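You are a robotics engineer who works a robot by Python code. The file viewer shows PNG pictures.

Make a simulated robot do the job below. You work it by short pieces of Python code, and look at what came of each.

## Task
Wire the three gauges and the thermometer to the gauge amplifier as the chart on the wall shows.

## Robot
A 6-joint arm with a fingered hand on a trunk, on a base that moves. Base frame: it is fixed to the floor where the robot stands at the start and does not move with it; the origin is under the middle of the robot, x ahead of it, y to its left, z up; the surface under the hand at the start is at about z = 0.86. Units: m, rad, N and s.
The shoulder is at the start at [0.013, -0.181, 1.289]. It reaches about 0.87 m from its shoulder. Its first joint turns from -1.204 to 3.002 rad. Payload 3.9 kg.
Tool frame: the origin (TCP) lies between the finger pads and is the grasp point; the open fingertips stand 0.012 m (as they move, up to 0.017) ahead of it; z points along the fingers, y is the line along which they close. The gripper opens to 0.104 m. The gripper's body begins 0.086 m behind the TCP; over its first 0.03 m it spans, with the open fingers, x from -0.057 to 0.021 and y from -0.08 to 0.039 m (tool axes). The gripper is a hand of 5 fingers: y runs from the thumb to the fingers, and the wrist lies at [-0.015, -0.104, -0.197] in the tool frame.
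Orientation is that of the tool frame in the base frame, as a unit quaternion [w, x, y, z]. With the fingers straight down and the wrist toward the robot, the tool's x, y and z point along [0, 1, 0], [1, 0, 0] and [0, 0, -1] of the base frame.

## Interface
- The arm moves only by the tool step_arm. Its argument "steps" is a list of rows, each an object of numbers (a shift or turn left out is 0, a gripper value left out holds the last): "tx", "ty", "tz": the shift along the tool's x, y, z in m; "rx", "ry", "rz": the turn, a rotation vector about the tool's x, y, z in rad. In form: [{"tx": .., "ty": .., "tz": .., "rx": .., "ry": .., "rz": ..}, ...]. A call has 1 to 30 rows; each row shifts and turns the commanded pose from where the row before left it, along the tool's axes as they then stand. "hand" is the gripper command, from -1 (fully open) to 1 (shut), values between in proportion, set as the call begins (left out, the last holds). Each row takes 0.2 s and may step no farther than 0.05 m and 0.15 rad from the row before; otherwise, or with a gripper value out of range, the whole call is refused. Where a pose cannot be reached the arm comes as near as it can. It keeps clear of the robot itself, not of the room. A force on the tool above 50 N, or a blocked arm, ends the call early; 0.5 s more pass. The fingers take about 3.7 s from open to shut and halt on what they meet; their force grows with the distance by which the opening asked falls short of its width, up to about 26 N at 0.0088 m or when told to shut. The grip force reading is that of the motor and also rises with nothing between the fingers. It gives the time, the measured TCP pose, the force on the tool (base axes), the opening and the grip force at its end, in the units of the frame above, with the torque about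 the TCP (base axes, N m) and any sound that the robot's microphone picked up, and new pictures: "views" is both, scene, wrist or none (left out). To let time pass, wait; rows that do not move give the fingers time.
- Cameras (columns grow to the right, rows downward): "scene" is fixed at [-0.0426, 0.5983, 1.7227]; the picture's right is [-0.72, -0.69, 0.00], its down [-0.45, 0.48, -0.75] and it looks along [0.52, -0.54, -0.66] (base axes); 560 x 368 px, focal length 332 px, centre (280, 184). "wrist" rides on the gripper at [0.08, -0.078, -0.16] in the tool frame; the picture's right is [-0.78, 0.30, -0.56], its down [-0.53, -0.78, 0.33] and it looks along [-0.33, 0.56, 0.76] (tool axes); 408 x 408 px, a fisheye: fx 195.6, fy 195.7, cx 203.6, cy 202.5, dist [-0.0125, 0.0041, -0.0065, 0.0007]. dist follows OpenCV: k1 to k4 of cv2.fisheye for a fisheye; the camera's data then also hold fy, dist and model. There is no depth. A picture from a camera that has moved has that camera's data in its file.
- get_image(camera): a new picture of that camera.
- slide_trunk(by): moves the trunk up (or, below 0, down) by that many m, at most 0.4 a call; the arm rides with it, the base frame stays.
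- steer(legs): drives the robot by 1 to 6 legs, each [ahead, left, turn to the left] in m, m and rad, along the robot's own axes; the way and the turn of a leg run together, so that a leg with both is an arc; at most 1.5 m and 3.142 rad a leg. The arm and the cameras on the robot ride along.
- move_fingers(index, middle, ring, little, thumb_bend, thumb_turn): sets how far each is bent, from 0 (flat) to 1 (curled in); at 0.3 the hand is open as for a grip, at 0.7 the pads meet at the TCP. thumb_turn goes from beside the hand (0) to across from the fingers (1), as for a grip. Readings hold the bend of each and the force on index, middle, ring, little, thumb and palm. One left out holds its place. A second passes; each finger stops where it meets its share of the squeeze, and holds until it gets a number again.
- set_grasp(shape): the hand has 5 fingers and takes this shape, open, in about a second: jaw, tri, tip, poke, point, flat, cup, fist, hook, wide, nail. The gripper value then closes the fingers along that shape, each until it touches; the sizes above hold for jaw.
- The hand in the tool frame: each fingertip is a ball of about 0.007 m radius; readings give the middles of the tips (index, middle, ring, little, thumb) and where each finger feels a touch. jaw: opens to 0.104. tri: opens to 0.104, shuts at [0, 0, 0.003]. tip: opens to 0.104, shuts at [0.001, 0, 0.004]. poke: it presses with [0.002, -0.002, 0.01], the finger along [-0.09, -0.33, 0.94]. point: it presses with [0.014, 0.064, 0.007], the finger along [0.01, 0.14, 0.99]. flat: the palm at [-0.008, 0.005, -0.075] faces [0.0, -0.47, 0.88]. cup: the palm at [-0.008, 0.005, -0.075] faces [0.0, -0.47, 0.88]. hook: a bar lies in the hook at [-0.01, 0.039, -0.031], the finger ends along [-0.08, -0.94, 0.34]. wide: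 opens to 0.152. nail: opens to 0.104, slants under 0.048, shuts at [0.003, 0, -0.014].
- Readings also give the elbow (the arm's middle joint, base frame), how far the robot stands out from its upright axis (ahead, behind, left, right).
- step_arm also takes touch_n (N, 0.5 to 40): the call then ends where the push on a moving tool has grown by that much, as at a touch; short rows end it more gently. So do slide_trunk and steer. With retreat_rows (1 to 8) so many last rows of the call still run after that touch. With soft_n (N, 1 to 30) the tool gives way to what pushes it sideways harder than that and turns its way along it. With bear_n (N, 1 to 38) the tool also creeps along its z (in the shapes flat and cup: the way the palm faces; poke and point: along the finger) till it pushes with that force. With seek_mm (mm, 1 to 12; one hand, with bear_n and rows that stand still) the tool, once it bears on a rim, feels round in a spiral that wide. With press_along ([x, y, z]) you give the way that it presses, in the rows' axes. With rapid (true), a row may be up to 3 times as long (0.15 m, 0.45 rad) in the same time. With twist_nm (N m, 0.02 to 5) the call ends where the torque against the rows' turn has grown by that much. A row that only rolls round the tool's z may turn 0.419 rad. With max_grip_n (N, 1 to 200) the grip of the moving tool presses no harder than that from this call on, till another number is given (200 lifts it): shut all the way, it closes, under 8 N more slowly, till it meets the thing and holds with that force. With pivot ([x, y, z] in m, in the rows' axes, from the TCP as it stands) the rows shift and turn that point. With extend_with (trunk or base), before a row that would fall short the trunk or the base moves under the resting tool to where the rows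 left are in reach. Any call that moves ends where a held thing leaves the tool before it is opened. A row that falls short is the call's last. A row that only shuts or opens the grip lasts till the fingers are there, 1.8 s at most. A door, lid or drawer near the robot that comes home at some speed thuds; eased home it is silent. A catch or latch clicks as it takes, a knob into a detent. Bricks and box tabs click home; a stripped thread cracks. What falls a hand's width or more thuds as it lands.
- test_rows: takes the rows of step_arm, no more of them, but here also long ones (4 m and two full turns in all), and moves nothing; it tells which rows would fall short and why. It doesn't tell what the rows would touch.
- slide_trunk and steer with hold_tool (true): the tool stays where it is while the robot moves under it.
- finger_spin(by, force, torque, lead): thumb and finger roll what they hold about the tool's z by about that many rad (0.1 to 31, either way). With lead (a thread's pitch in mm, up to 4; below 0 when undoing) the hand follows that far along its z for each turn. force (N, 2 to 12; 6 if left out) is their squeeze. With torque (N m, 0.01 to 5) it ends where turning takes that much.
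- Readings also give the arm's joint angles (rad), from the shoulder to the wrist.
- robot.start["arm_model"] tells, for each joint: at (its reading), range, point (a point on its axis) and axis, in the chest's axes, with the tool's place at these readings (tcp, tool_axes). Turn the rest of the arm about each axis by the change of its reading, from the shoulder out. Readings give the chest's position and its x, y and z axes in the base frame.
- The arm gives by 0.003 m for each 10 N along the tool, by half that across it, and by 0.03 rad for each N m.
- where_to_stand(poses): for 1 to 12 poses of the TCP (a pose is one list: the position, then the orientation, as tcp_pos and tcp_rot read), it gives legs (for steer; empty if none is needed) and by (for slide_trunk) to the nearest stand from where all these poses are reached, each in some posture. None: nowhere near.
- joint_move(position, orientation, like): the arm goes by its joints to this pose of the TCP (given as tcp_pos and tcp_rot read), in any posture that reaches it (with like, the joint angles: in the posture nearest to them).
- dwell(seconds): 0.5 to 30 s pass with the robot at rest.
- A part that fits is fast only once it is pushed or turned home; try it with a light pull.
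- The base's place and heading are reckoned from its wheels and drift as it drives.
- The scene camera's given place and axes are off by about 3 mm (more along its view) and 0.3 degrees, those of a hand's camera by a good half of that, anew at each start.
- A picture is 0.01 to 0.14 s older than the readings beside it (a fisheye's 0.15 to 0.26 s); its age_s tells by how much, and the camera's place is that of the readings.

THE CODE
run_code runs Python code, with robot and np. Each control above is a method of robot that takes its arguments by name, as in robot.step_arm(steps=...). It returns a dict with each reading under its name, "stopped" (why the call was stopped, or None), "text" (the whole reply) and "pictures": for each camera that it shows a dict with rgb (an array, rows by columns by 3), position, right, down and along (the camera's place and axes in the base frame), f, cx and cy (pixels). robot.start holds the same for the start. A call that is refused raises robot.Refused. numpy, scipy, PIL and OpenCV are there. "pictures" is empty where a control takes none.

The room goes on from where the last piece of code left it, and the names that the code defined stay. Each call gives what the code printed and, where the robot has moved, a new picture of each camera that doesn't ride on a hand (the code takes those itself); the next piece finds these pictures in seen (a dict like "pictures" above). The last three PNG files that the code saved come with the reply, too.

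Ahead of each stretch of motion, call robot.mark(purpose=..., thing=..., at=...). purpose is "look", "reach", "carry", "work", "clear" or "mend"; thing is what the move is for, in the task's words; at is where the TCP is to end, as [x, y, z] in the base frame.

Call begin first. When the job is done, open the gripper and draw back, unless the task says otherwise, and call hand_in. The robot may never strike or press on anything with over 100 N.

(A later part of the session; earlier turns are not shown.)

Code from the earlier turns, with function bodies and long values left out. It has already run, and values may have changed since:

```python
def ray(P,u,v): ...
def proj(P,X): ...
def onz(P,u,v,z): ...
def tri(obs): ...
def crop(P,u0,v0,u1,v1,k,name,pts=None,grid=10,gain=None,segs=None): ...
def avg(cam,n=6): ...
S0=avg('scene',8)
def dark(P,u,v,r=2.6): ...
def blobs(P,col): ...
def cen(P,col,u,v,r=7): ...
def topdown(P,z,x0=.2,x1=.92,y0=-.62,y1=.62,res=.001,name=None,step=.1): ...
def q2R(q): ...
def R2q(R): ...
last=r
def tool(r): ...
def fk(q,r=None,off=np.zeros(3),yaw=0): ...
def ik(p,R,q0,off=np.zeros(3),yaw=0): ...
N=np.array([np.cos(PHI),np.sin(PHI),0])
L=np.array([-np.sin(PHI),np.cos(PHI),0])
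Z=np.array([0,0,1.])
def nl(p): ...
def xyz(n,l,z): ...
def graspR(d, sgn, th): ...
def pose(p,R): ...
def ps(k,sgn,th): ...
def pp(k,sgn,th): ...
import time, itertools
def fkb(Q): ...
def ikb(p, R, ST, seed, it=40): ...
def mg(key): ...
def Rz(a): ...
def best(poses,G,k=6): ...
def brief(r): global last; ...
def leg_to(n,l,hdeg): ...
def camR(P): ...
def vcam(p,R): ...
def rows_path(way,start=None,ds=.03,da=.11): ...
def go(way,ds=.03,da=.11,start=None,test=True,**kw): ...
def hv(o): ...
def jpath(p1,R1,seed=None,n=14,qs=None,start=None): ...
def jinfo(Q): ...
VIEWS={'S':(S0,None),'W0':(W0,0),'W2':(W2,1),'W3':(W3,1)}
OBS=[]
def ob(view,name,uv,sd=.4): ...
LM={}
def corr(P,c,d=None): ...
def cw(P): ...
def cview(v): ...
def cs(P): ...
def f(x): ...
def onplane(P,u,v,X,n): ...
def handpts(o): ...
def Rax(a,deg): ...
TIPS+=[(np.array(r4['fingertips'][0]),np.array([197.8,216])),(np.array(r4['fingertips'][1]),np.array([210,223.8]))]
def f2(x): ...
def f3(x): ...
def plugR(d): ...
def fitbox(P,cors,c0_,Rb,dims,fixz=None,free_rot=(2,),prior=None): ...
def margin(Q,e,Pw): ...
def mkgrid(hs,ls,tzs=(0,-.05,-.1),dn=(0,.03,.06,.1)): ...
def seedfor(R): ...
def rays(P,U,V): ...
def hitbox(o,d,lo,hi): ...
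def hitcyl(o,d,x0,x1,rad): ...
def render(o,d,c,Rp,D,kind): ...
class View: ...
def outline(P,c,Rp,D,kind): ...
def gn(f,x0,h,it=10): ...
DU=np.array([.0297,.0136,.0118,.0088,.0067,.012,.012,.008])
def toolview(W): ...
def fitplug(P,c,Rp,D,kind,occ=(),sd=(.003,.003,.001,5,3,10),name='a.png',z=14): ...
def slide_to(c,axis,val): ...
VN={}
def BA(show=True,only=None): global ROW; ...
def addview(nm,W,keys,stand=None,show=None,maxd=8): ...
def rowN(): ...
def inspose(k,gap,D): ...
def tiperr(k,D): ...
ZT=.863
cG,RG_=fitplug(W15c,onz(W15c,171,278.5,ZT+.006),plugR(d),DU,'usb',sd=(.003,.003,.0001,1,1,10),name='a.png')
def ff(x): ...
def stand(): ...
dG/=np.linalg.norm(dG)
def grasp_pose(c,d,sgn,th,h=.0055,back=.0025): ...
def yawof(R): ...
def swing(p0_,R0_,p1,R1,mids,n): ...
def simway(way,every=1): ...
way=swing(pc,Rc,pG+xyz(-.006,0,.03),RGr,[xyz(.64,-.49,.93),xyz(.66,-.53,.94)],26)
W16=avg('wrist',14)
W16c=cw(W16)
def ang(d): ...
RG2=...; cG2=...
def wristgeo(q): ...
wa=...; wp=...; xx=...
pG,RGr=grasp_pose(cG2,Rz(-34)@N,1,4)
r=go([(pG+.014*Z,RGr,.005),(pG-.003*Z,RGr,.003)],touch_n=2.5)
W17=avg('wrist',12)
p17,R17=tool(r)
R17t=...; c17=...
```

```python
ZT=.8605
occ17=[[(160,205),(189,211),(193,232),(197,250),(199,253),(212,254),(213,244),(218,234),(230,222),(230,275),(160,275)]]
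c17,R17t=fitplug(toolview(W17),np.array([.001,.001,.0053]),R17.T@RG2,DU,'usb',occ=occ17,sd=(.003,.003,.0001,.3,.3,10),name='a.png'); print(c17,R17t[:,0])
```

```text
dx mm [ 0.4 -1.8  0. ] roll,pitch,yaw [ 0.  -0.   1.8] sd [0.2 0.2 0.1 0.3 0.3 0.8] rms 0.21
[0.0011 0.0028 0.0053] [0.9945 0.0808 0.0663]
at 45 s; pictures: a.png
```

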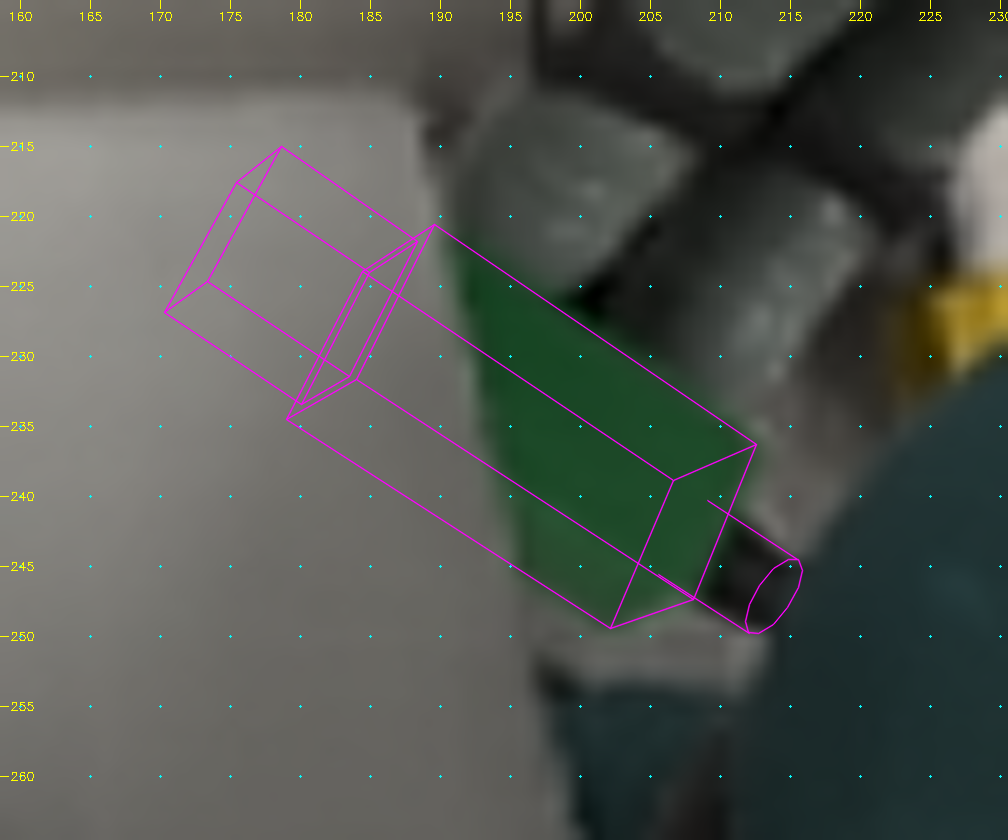

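```python
r=brief(robot.step_arm(steps=[{'tx':-.0015,'ty':.0015}]))
r=brief(robot.step_arm(steps=[{}]*2,hand=1,max_grip_n=12)); print(r['fingertips'])
time.sleep(.4); W18=avg('wrist',12); r18=r
p18,R18=tool(r); print([nl(p18+R18@r['fingertips'][i]) for i in (0,1,4)])
c18,R18t=fitplug(toolview(W18),np.array([.002,.000,.0053]),R17t@Rz(4),DU,'usb',occ=occ17,sd=(.003,.003,.0001,.3,.3,10),name='a.png'); print(c18,R18t[:,0])
```

```text
t 45.5 stop None nl [ 0.6896 -0.5587  0.8726] F(nlz) [-0.1  0.   3. ] T [ 0.01  0.04 -0.02] open 0.0239 ff 0.0 [0.0, 1.3, 0.0, 0.0, 0.0, 0.0] idx [0.0089, 0.0187, 0.0039] th [0.0002, -0.02, 0.0036] q [0.747, 0.328, 0.0, 0.782, -0.302, -1.92, 2.238]
    touch : [None, [-0.0129, 0.0168, 0.0116], None, None, None]
    joints allow a turn about the tool's z of : [0.349, -4.014]
t 47.2 stop None nl [ 0.6892 -0.5583  0.8724] F(nlz) [0.3 0.7 0.4] T [0.   0.01 0.01] open 0.0117 ff 11.7 [4.9, 6.5, 0.0, 0.0, 11.1, 0.0] idx [0.0084, 0.0146, 0.0036] th [0.0001, -0.0113, 0.0032] q [0.745, 0.326, 0.0, 0.785, -0.302, -1.922, 2.238]
    mean force : [-0.02, -0.18, 1.34]
    touch : [[0.009, 0.0094, 0.0034], [-0.0087, 0.0073, 0.0048], None, None, [0.0002, -0.0058, 0.003]]
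    joints allow a turn about the tool's z of : [0.349, -4.014]
[[0.0084, 0.0146, 0.0036], [-0.0088, 0.012, 0.0037], [-0.024, -0.0075, -0.0644], [-0.0363, -0.007, -0.0679], [0.0001, -0.0113, 0.0032]]
[array([ 0.6882, -0.5752,  0.8694]), array([ 0.6754, -0.5635,  0.8682]), array([ 0.6958, -0.5491,  0.8692])]
dx mm [ 0.6 -1.  -0. ] roll,pitch,yaw [ 0.1 -0.1 -2.2] sd [0.2 0.2 0.1 0.3 0.3 0.8] rms 0.28
[0.0026 0.001  0.0054] [0.9967 0.0495 0.065 ]
at 47 s; pictures: scene, a.png
```

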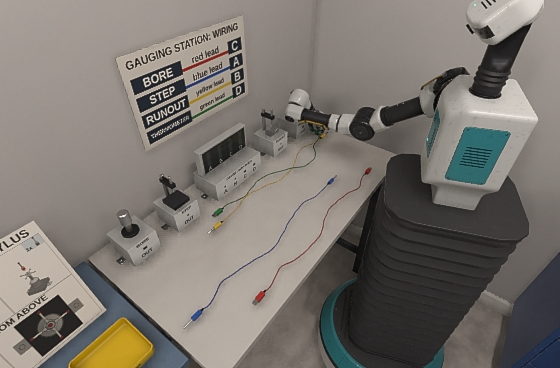

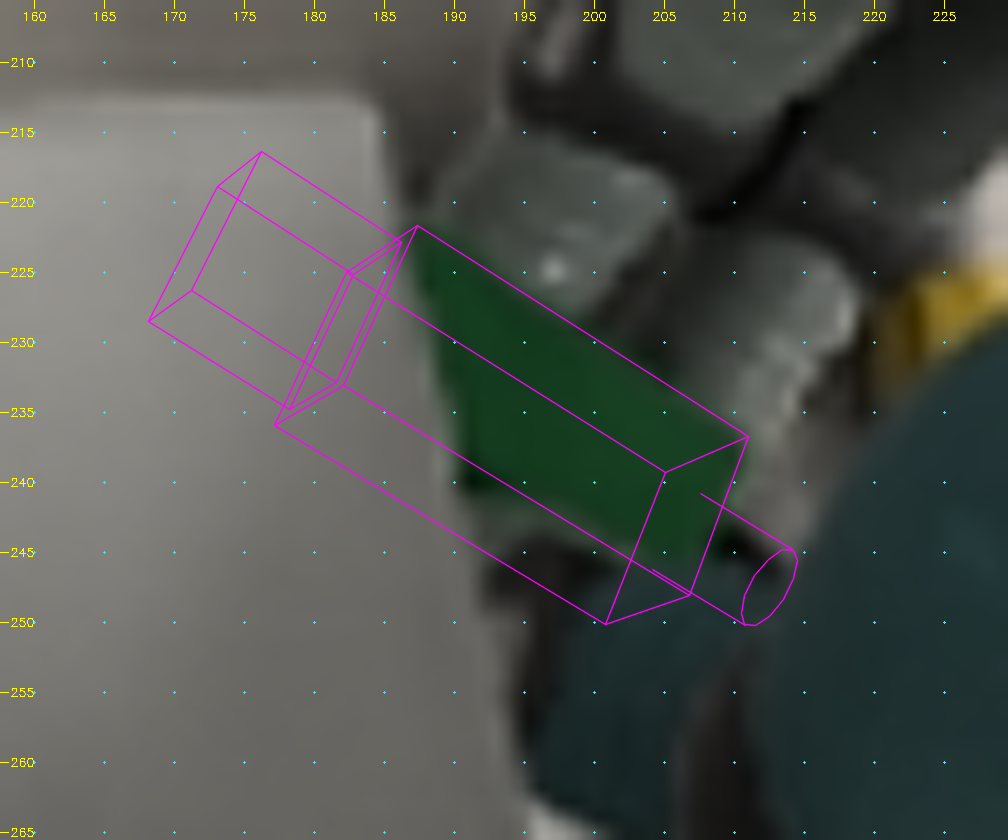

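```python
cP,RP=c18,R18t@Rz(-2)
pB,RB=inspose('TH',.012,DU); pA,_=inspose('TH',.02,DU)
robot.mark(purpose='carry',thing='green lead, plug to the thermometer',at=inspose('TH',-.012,DU)[0].tolist())
r=go([(p18+xyz(-.002,.002,.01),R18,.006),(pA+xyz(0,-.004,-.002),RB,.012),(pB,RB,.005)]); e=tiperr('TH',DU)
time.sleep(.4); W19=avg('wrist',16); r19=r; print(r['fingertips'])
occP=[[(185,262),(185.5,247),(188,243),(193,241.5),(199,242.5),(203,244.3),(210,245),(214,245.5),(217,236),(230,222),(240,270),(183,270)]]
c19,R19t=fitplug(toolview(W19),cP,RP,DU,'usb',occ=occP,sd=(.003,.003,.0003,3,2,10),name='a.png'); print(c19,R19t[:,0])
crop(W19,0,0,408,408,3,'b.png',grid=20,pts=proj(cw(W19),[LM[k] for k in ['TH','thTR']]))
```

```text
11 rows; every row is in reach
fingertips at the last pose, as now bent (base frame): [[0.76, -0.444, 0.907], [0.742, -0.446, 0.906], [0.718, -0.43, 0.971], [0.706, -0.433, 0.976], [0.745, -0.42, 0.907]]
t 49.8 stop None nl [ 0.6939 -0.5117  0.911 ] F(nlz) [0.2 0.3 0.2] T [-0.02 -0.03 -0.01] open 0.0113 ff 12.1 [4.7, 6.2, 0.0, 0.0, 10.8, 0.0] idx [0.0077, 0.0126, 0.0034] th [-0.0012, -0.013, 0.0031] q [0.51, 0.278, 0.0, 1.312, -0.44, -1.829, 1.618]
    touch : [[0.0081, 0.0093, 0.0032], [-0.0084, 0.0072, 0.0043], None, None, [-0.0017, -0.0069, 0.0031]]
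    joints allow a turn about the tool's z of : [0.524, -3.665]
tip in socket frame mm [-12.2   2.6   0.4] angles [-0.1 -0.6  0. ]
[[0.0077, 0.0126, 0.0034], [-0.0088, 0.012, 0.0037], [-0.0249, -0.0035, -0.066], [-0.0366, -0.0055, -0.0712], [-0.0012, -0.013, 0.0031]]
dx mm [-1.2  0.5 -0.1] roll,pitch,yaw [ 0.8  7.1 -3.5] sd [0.1 0.2 0.2 1.  0.7 0.5] rms 0.36
[0.0014 0.0004 0.0053] [0.9719 0.1409 0.1888]
at 50 s; pictures: scene, a.png, b.png
```

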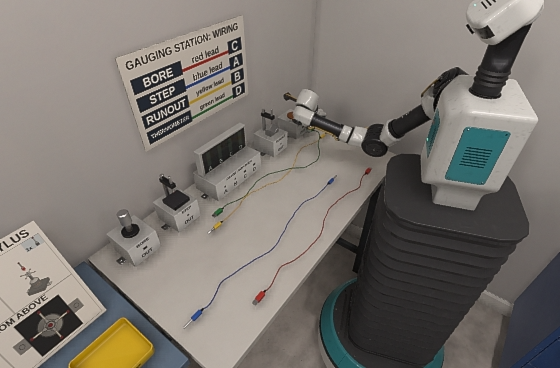

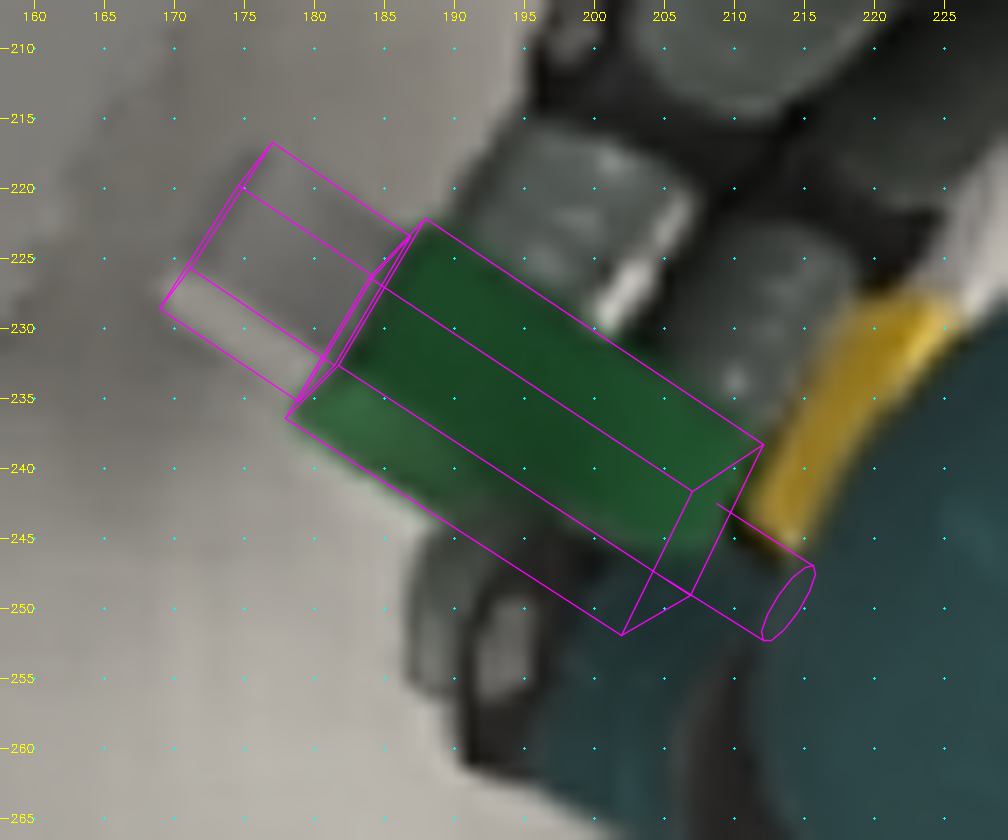

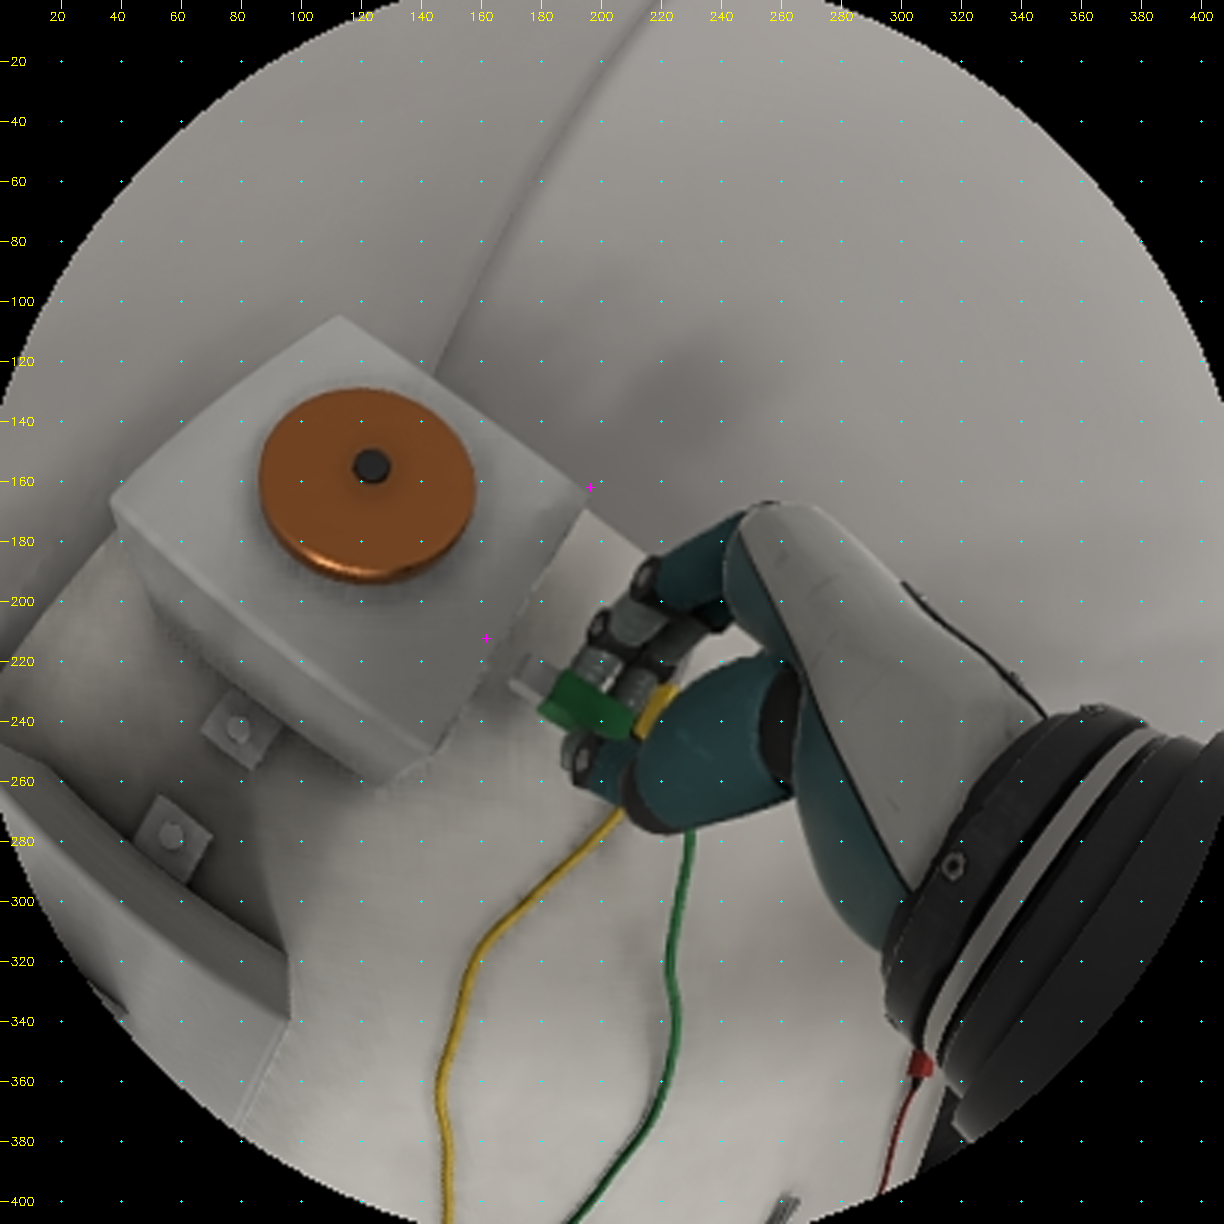

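```python
crop(W19,125,145,215,275,10,'b.png',gain=(40,200),grid=5,pts=proj(cw(W19),[LM['thTR'],LM['thBL'],LM['thBL']+Z*.0773]))
v=View(toolview(W19),c19,R19t,DU,'usb',occP)
def ff(x):
    D=DU.copy(); D[[0,1,2,5,6,7]]=x[3:9]
    return np.r_[v.res(np.r_[x[:2],.0054],RP@Rz(x[2]),D),np.repeat((D-DU)/.001,4)]
x,sd,e=gn(ff,np.r_[c19[:2],0,DU[[0,1,2,5,6,7]]],[.0003,.0003,1]+[.0004]*6); print(x,sd,e)
c19,R19t=fitplug(toolview(W19),cP,RP,DU,'usb',occ=occP,sd=(.003,.003,.0003,3,.2,10),name='a.png'); print(c19,R19t[:,0])
```

```text
[ 0.0018  0.0005 -0.2038  0.0301  0.0135  0.0122  0.0113  0.0119  0.007 ] [0.0001 0.0001 0.3523 0.0002 0.0002 0.0004 0.0002 0.0003 0.0005] 0.3869797776320341
dx mm [-0.6  0.6  0.1] roll,pitch,yaw [ 1.6  0.3 -0.1] sd [0.1 0.2 0.3 1.1 0.2 0.3] rms 0.39
[0.0021 0.0004 0.0052] [0.9938 0.0856 0.0704]
at 50 s; pictures: b.png, a.png
```

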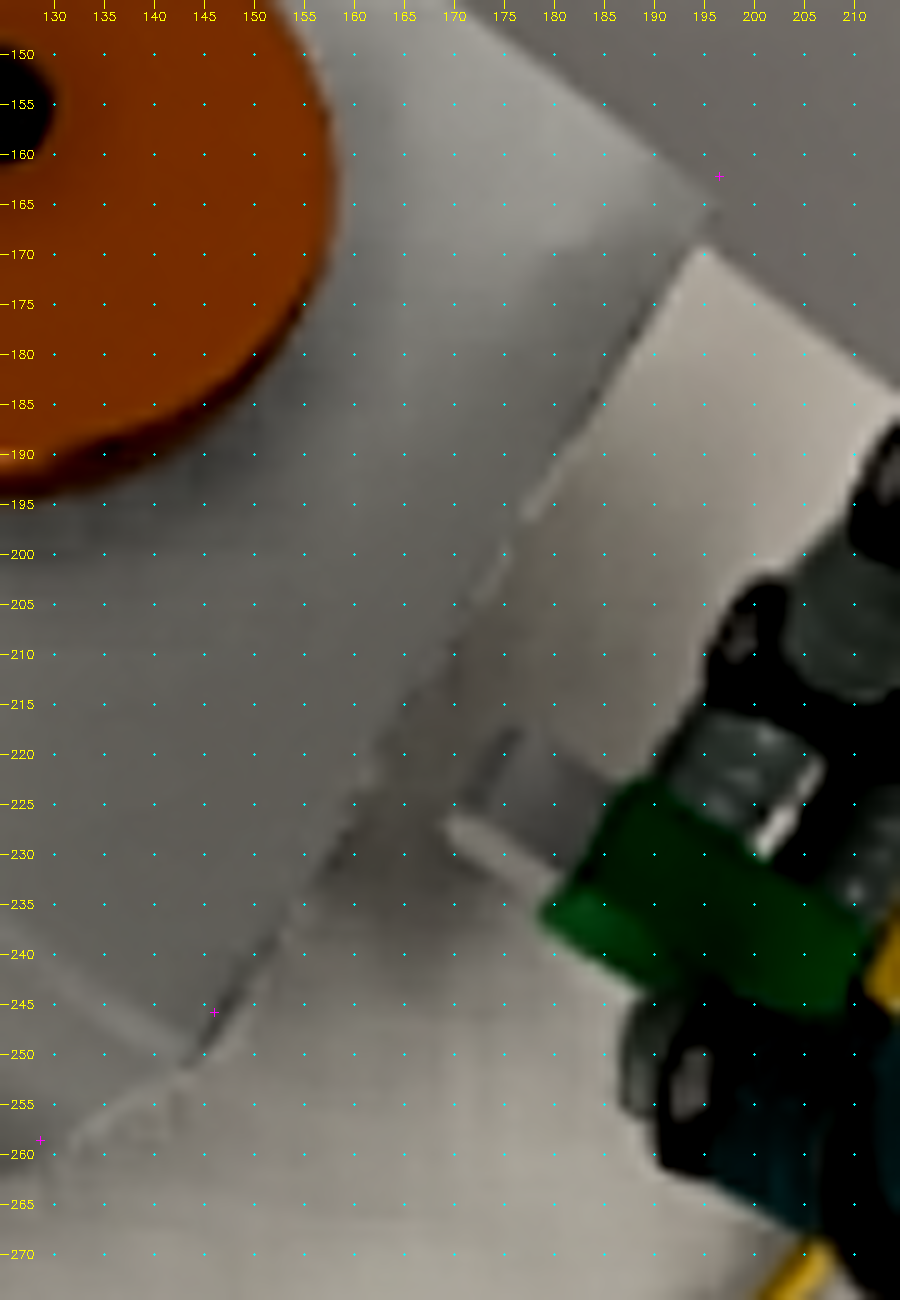

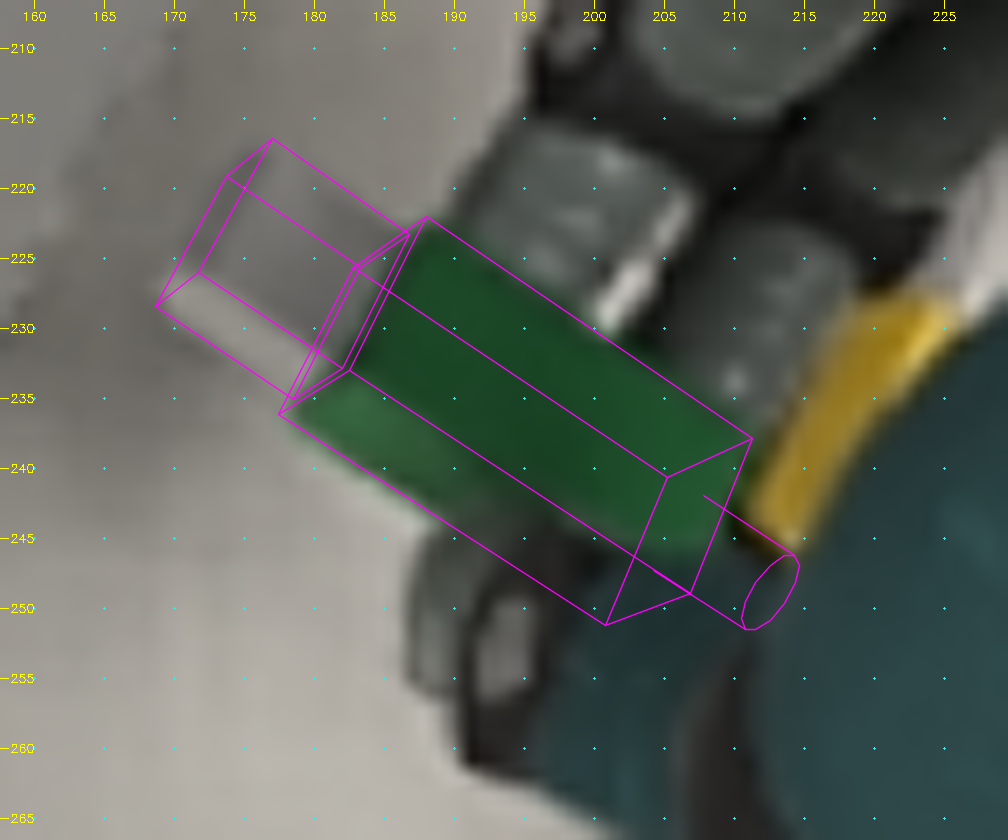

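```python
VIEWS['W19']=(W19,2)
ob('W19','thTR',(197.5,165),.8); ob('W19','thTL',(144,251.5),.8); ob('W16','thTL',(179,338),.8); ob('W0','thTL',(171.5,148),.8); ob('S','thTL',(296.7,124),.7)
ob('W19','runTR',(96.5,339.5),.8); ob('W12','runTR',(244,160.3),.8); ob('W15','runTR',(231.3,160),.8)
ob('W19','knob',(123.5,155),.5); ob('W16','knob',(94.7,266.7),.5); ob('W2','knob',(225.8,301),.5); ob('W0','knob',(190.5,144),.5)
ob('W19','thBL',(127.5,262),1.2)
for v_,uv in [('W19',(79.3,242.3)),('W16',(106.3,373)),('W3',(186.8,220.8))]: ob(v_,'thScrew',uv,.8)
TIPS[:]=[t for t in TIPS[:2]]
BA(only=['TH','RUN','thBR','thTR','thTL','thBL','knob','runTR','runBR'])
c19,R19t=fitplug(toolview(W19),cP,RP,DU,'usb',occ=occP,sd=(.003,.003,.0002,1,.2,10),name='a.png'); print(c19,R19t[:,0])
cP,RP=c19,R19t; e=tiperr('TH',DU); print(VN['W19'],VN['W16'])
```

```text
W0 {'thBL': (-0.9, 1.6)}
W3 {'thScrew': (4.1, -1.2)}
W7 {'RUN': (0.0, -0.5), 'D': (-0.1, 1.0)}
W10 {'runBL': (-1.3, 1.5)}
W16 {'thTL': (1.6, -0.2), 'thScrew': (0.1, -31.7)}
W19 {'thScrew': (-0.3, 1.6)}
mount [ 0.001   0.     -0.0007 -0.0032  0.0035 -0.0031] [0.0005 0.0005 0.0008 0.0017 0.0014 0.0017] row 0.61 [0.7304 0.9056] table z 0.8627
TH [ 0.7358 -0.5139  0.9054] [0.6 0.5 0.6]
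RUN [ 0.7337 -0.3441  0.9057] [0.5 0.5 0.6]
thBR [ 0.7375 -0.5629  0.8625] [0.9 0.8 1. ]
thTR [ 0.7373 -0.563   0.9401] [0.6 0.5 0.8]
thTL [ 0.7369 -0.4643  0.936 ] [0.6 0.6 1.5]
thBL [ 0.7358 -0.4648  0.8629] [0.8 1.  1. ]
knob [ 0.7927 -0.5159  0.9457] [0.6 0.6 1.3]
runTR [ 0.7359 -0.3917  0.9408] [0.6 0.9 1.1]
runBR [ 0.7349 -0.3926  0.8624] [0.7 0.8 0.9]
dx mm [0.  0.1 0. ] roll,pitch,yaw [ 0.6  0.3 -0.4] sd [0.1 0.1 0.2 0.8 0.2 0.3] rms 0.39
[0.0026 0.0009 0.0053] [0.9934 0.0907 0.0707]
tip in socket frame mm [-11.9   1.7   0.6] angles [ 0.5 -0.3 -0.3]
[-0.0002 -0.0007  0.0001  0.0004 -0.0001  0.0003] [ 0.0001  0.      0.0001  0.0002  0.0002 -0.    ]
at 50 s; pictures: a.png
```

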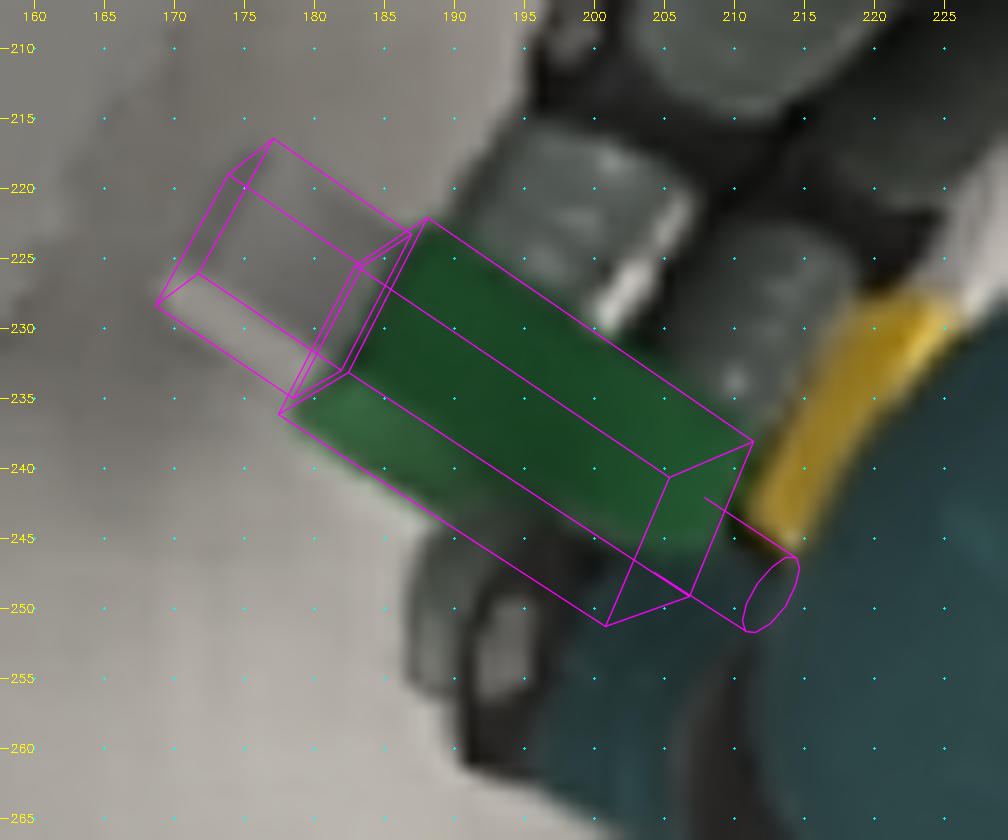

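```python
OBS[:]=[o for o in OBS if o[1]!='thScrew']; BA(only=['TH']); e=tiperr('TH',DU)
def push(seq,ds=.003,**kw):
    # seq: offsets (n,l,z) in the socket's axes from where the tool stands
    p,R=tool(last); F=plugR(rowN())
    return go([(p+F@np.array(d,float),R,ds) for d in seq],test=False,**kw)
robot.mark(purpose='work',thing='green lead, plug into the thermometer',at=inspose('TH',-.012,DU)[0].tolist())
r=push([(.005,-.0012,-.0005),(.022,-.0012,-.0005)],touch_n=4); e=tiperr('TH',DU); print(r['fingertips'])
time.sleep(.4); W20=avg('wrist',10); crop(W20,150,200,230,270,12,'a.png',gain=(0,200),grid=5,segs=outline(toolview(W20),cP,RP,DU,'usb'))
```

```text
W0 {'thBL': (-0.9, 1.6)}
W7 {'RUN': (0.0, -0.5), 'D': (-0.1, 1.0)}
W10 {'runBL': (-1.3, 1.5)}
W16 {'thTL': (1.6, -0.3)}
W19 {'thTL': (-1.5, -0.5)}
mount [ 0.0011  0.0001 -0.0009 -0.0033  0.003  -0.0033] [0.0005 0.0005 0.0008 0.0017 0.0014 0.0017] row 0.63 [0.7302 0.9056] table z 0.8627
TH [ 0.7358 -0.514   0.9054] [0.6 0.5 0.6]
tip in socket frame mm [-11.9   1.9   0.6] angles [ 0.5 -0.3 -0.3]
t 51.9 stop stopped in row 8: the force on the tool changed by as much as was asked; the commanded pose now lies on the row's line, as far along as the tool got nl [ 0.7103 -0.5143  0.9097] F(nlz) [ 1.8  1.8 -1.2] T [-0.   -0.04  0.  ] open 0.0122 ff 12.3 [5.1, 5.7, 0.0, 0.1, 11.0, 0.1] idx [0.0077, 0.0126, 0.0034] th [-0.0012, -0.013, 0.0031] q [0.562, 0.276, 0.0, 1.223, -0.443, -1.787, 1.623]
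    touch : [[0.0078, 0.0081, 0.0031], [-0.0093, 0.007, 0.0038], None, None, [-0.0001, -0.0077, 0.0034]]
    joints allow a turn about the tool's z of : [1.047, -3.491]
    stopped in row 8 : the force on the tool changed by as much as was asked; the commanded pose now lies on the row's line, as far along as the tool got
tip in socket frame mm [ 4.5 -0.9 -0.7] angles [ 0.6 -0.2 -0.3]
[[0.0077, 0.0126, 0.0034], [-0.0088, 0.012, 0.0037], [-0.0249, -0.0035, -0.066], [-0.0366, -0.0055, -0.0712], [-0.0012, -0.013, 0.0031]]
at 52 s; pictures: scene, a.png
```

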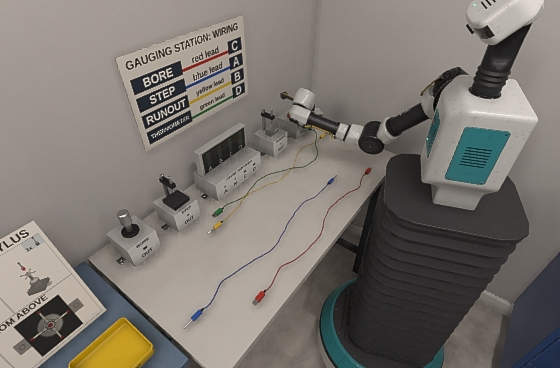

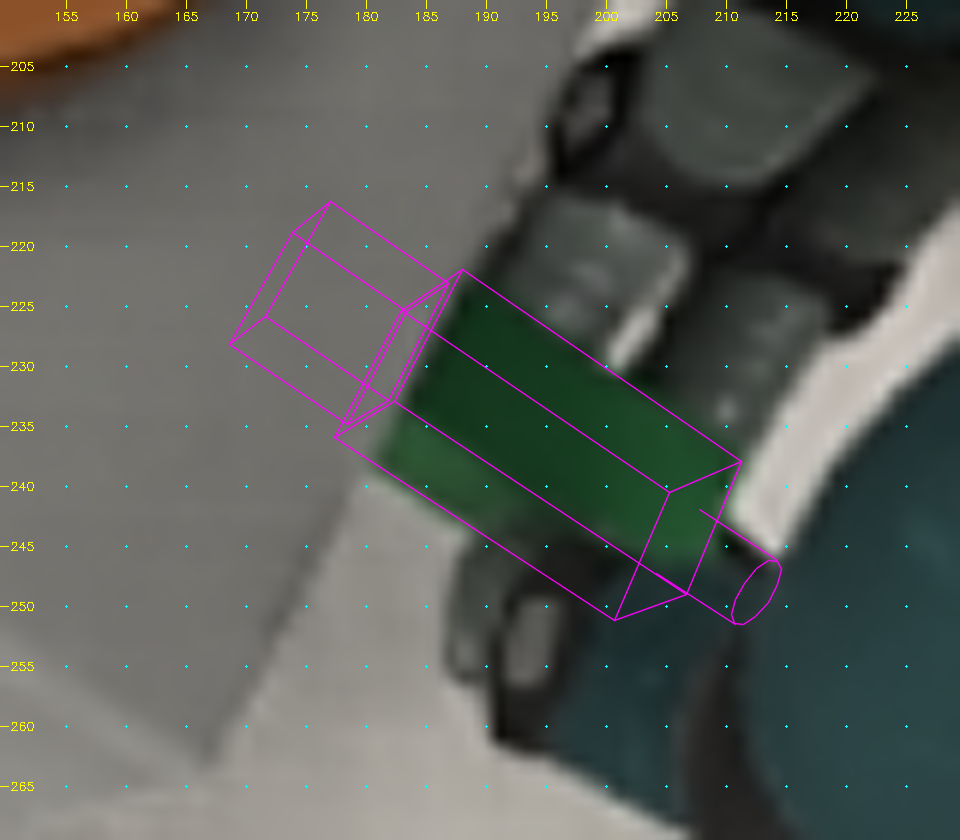

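```python
r=push([(.011,.0005,0)],ds=.002,touch_n=14); e=tiperr('TH',DU); print(r['fingertips']); print(r['text'][-200:])
time.sleep(.4); W21=avg('wrist',10); crop(W21,150,200,230,270,12,'a.png',gain=(0,200),grid=5,segs=outline(toolview(W21),cP,RP,DU,'usb'))
crop(avg('scene',2),280,100,330,150,18,'b.png')
```

```text
t 53.5 stop None nl [ 0.7135 -0.5151  0.9105] F(nlz) [-10.2  -1.5   0.2] T [-0.01 -0.01 -0.02] open 0.0122 ff 11.7 [4.6, 7.0, 0.0, 0.0, 10.8, 0.0] idx [0.0077, 0.0126, 0.0034] th [-0.0034, -0.0133, 0.002] q [0.595, 0.274, 0.0, 1.164, -0.447, -1.77, 1.623]
    touch : [[0.0082, 0.0081, 0.0022], [-0.0085, 0.0073, 0.0045], None, None, [-0.0021, -0.0068, 0.0026]]
    joints allow a turn about the tool's z of : [0.873, -3.316]
tip in socket frame mm [ 7.5 -1.8 -0.1] angles [ 0.5  0.2 -0.5]
[[0.0077, 0.0126, 0.0034], [-0.0088, 0.012, 0.0037], [-0.0249, -0.0035, -0.066], [-0.0366, -0.0055, -0.0712], [-0.0034, -0.0133, 0.002]]
ng: [0.1083, -0.2434, 0.482]
stands out: [0.553, 0.321, 0.284, 0.52]
chest position: [0.0868, -0.2615, 1.2884]
chest axes: [[0.8847, 0.466, -0.012], [-0.466, 0.8848, 0.0024], [0.0117, 0.0034, 0.9999]]
at 54 s; pictures: scene, a.png, b.png
```

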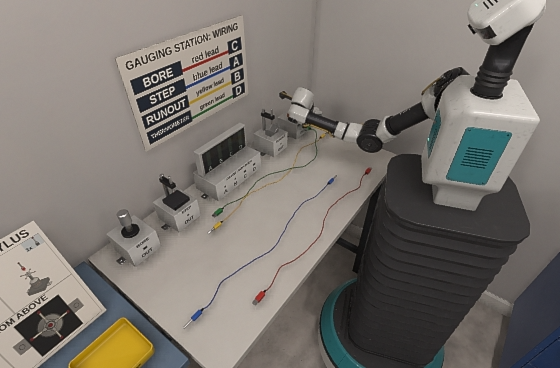

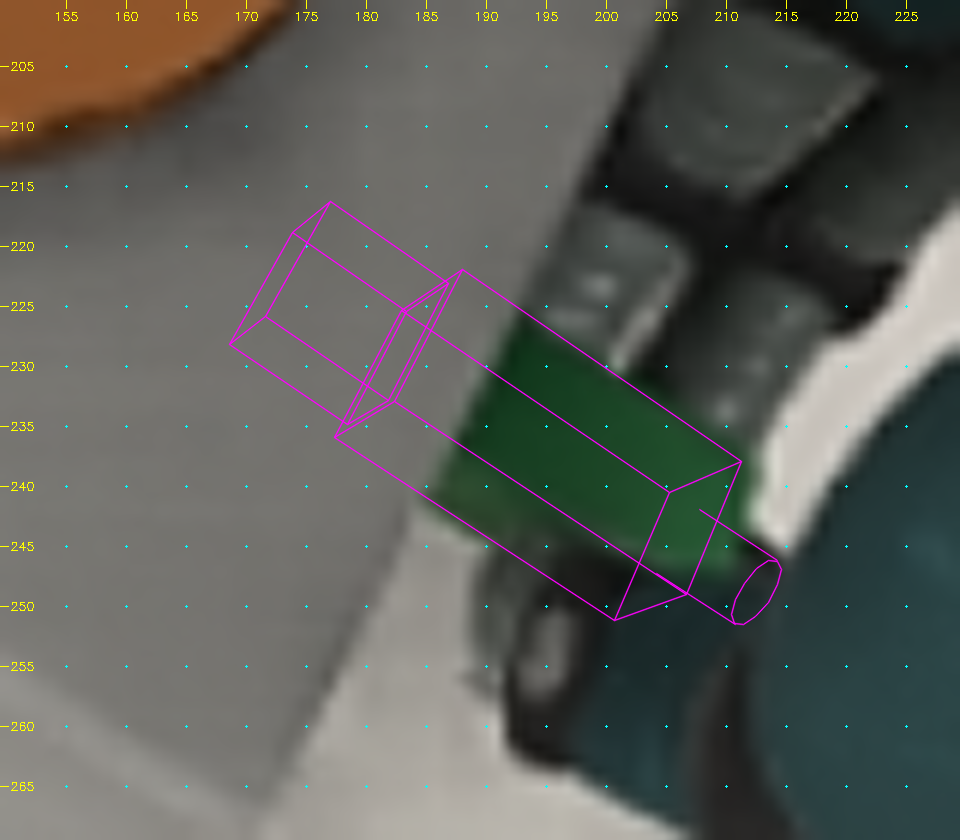

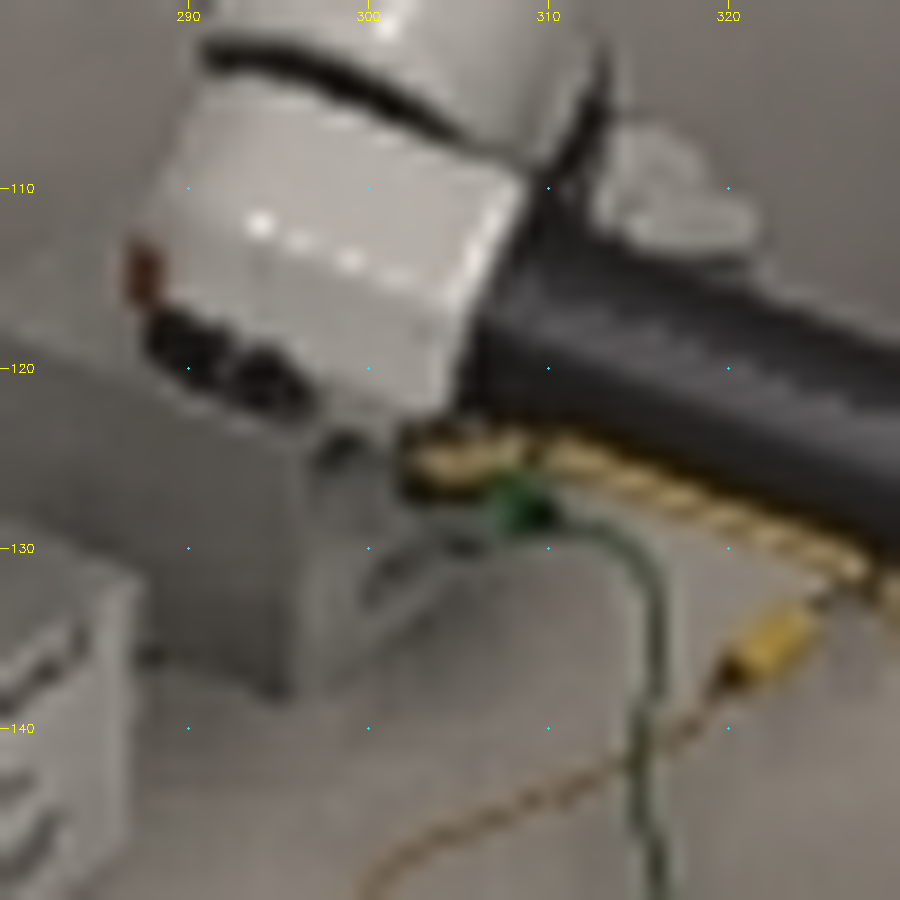

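```python
for W,edge,rear in [(W19,[(190,175.5),(153.5,236)],[(211.2,239),(209.2,243)]),(W20,[(199,201),(178.5,241),(169,260)],[(211.5,239),(209.5,243)]),(W21,[(203.5,202),(183,246),(173,266)],[(212.7,240),(211,244)])]:
    P=cw(W); a=[onz(P,*u,.940)@rowN() for u in edge]; b=[onz(P,*u,.9113)@rowN() for u in rear]; print(np.round(a,4),np.round(b,4),round(np.mean(a)-np.mean(b),4))
print(r['text'])
```

```text
[0.7305 0.7302] [0.6737 0.674 ] 0.0565
[0.73   0.7299 0.7298] [0.6922 0.6925] 0.0375
[0.7305 0.7297 0.7299] [0.6948 0.6949] 0.0352
t: 53.5
tcp_pos: [0.7672, -0.431, 0.9105]
tcp_rot: [0.004, 0.994, 0.103, 0.034]
force: [-10.0, -2.6, 0.2]
wrist_torque: [-0.01, -0.01, -0.02]
opening: 0.0122
finger_force: 11.7
shape: tri
bend: [0.67, 0.66, 1.0, 1.0, 0.66, 1.0]
finger forces: [4.6, 7.0, 0.0, 0.0, 10.8, 0.0]
fingertips: [[0.0077, 0.0126, 0.0034], [-0.0088, 0.012, 0.0037], [-0.0249, -0.0035, -0.066], [-0.0366, -0.0055, -0.0712], [-0.0034, -0.0133, 0.002]]
touch: [[0.0082, 0.0081, 0.0022], [-0.0085, 0.0073, 0.0045], -, -, [-0.0021, -0.0068, 0.0026]]
joint angles: [0.595, 0.274, 0.0, 1.164, -0.447, -1.77, 1.623]
elbow: [0.4245, -0.3845, 1.0383]
joints allow a turn about the tool's z of: [0.873, -3.316]
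trunk travel left (down, up): [-0.392, 0.066]
robot x, y, heading: [0.1083, -0.2434, 0.482]
stands out: [0.553, 0.321, 0.284, 0.52]
chest position: [0.0868, -0.2615, 1.2884]
chest axes: [[0.8847, 0.466, -0.012], [-0.466, 0.8848, 0.0024], [0.0117, 0.0034, 0.9999]]
at 54 s; pictures: none, as the robot has not moved
```

```python
def bear(n,rows=6,**kw):
    p,R=tool(last); return brief(robot.step_arm(steps=[{}]*rows,bear_n=n,press_along=(R.T@rowN()).tolist(),**kw))
r=bear(18,8,max_grip_n=18,hand=1); e=tiperr('TH',DU); print(r['fingertips'])
time.sleep(.4); W22=avg('wrist',10); crop(W22,150,200,230,270,12,'a.png',gain=(0,200),grid=5,segs=outline(toolview(W22),cP,RP,DU,'usb'))
```

```text
t 55.4 stop None nl [ 0.7181 -0.5146  0.9099] F(nlz) [-15.3  -0.4   1.4] T [ 0.07 -0.12 -0.16] open 0.0108 ff 18.3 [14.0, 8.5, 0.1, 0.1, 16.6, 0.0] idx [0.0072, 0.012, 0.0031] th [-0.0027, -0.0127, 0.0028] q [0.609, 0.274, 0.0, 1.138, -0.449, -1.758, 1.632]
    mean force : [-14.08, -3.21, 0.9]
    touch : [[0.007, 0.0082, 0.0024], [-0.0086, 0.007, 0.0026], None, None, [-0.0019, -0.0079, 0.0026]]
    joints allow a turn about the tool's z of : [0.698, -3.142]
    heard : snap
tip in socket frame mm [12.1 -1.4 -0.7] angles [ 0.5  0.  -0.6]
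[[0.0072, 0.012, 0.0031], [-0.0075, 0.0111, 0.0035], [-0.0249, -0.0035, -0.066], [-0.0366, -0.0055, -0.0712], [-0.0027, -0.0127, 0.0028]]
at 55 s; pictures: scene, a.png
```

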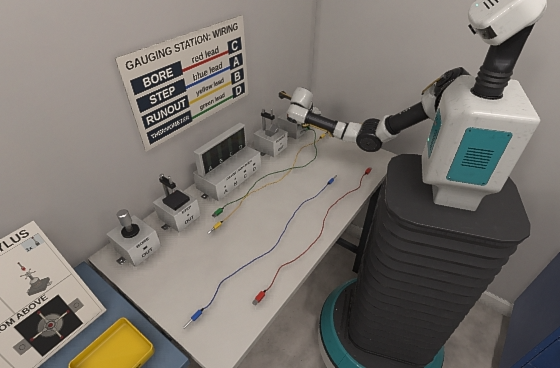

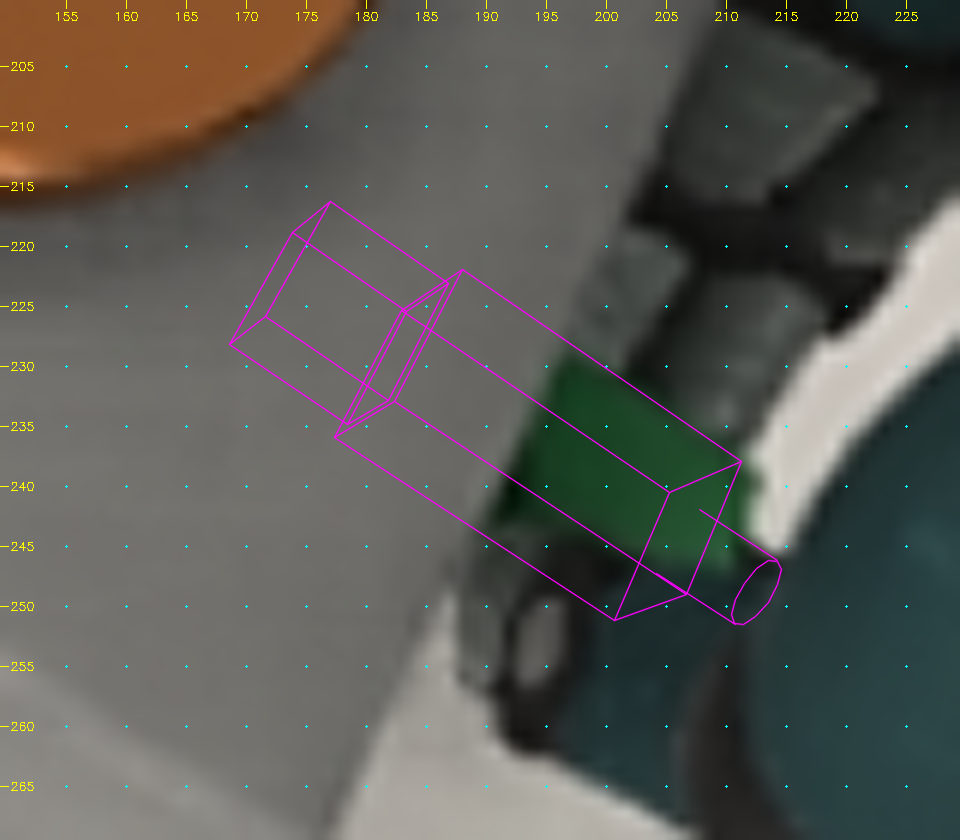

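```python
r=push([(-.005,0,0)],ds=.0025); e=tiperr('TH',DU)
fn=np.array(r['force'])@rowN()
if fn<2:
    k=max((fn+15)/.005,1500); r=push([(-min(.004,(3-fn)/k),0,0)],ds=.002); e=tiperr('TH',DU)
```

```text
t 56.1 stop None nl [ 0.7179 -0.5147  0.9099] F(nlz) [-6.7  0.9 -0.3] T [ 0.03 -0.03 -0.05] open 0.0107 ff 17.6 [9.6, 7.7, 0.0, 0.0, 16.0, 0.0] idx [0.0072, 0.012, 0.0031] th [-0.0001, -0.013, 0.0031] q [0.599, 0.274, 0.0, 1.161, -0.445, -1.766, 1.625]
    touch : [[0.0084, 0.0081, 0.0036], [-0.0076, 0.0055, 0.0027], None, None, [-0.0011, -0.008, 0.0028]]
    joints allow a turn about the tool's z of : [0.873, -3.316]
tip in socket frame mm [11.9 -1.4 -0.7] angles [ 0.7  0.  -0.4]
t 56.7 stop None nl [ 0.7157 -0.5125  0.9088] F(nlz) [-0.8 -0.1  1.1] T [ 0.01 -0.01  0.03] open 0.0108 ff 18.1 [8.2, 7.4, 0.0, 0.0, 15.3, 0.1] idx [0.0077, 0.0132, 0.0029] th [0.0013, -0.0132, 0.0031] q [0.588, 0.272, 0.0, 1.178, -0.447, -1.77, 1.623]
    touch : [[0.0077, 0.0075, 0.0029], [-0.0087, 0.0062, 0.0025], None, None, [-0.0002, -0.0082, 0.0034]]
    joints allow a turn about the tool's z of : [0.873, -3.316]
tip in socket frame mm [ 9.8  0.9 -1.8] angles [ 0.6  0.  -0.2]
at 57 s; pictures: scene
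```

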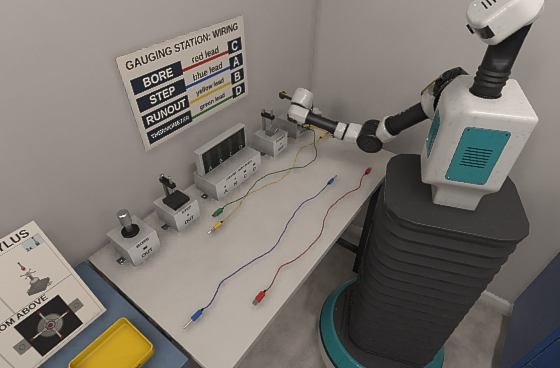

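```python
r=push([(-.0022,0,0)]); e=tiperr('TH',DU)
time.sleep(.4); W23=avg('wrist',10); crop(W23,150,200,230,270,12,'a.png',gain=(0,200),grid=5,segs=outline(cw(W23),LM['TH']-rowN()*.015,plugR(rowN()),DU,'usb'))
crop(W22,150,200,230,270,12,'b.png',gain=(0,200),grid=5,segs=outline(cw(W22),LM['TH']-rowN()*.015,plugR(rowN()),DU,'usb'))
crop(W23,0,0,408,408,3,'c.png',grid=20)
```

```text
t 57.2 stop None nl [ 0.7156 -0.513   0.9107] F(nlz) [ 3.1  0.1 -1.2] T [0.03 0.02 0.02] open 0.0105 ff 17.9 [7.7, 7.2, 0.0, 0.0, 15.5, 0.1] idx [0.0077, 0.0132, 0.0029] th [0.0026, -0.0135, 0.0026] q [0.579, 0.274, 0.0, 1.197, -0.447, -1.778, 1.62]
    touch : [[0.0088, 0.0082, 0.0027], [-0.0069, 0.0064, 0.0027], None, None, [0.0022, -0.0082, 0.0033]]
    joints allow a turn about the tool's z of : [0.873, -3.316]
tip in socket frame mm [9.7 0.5 0.1] angles [ 0.6  0.  -0.1]
at 57 s; pictures: scene, a.png, b.png, c.png
```

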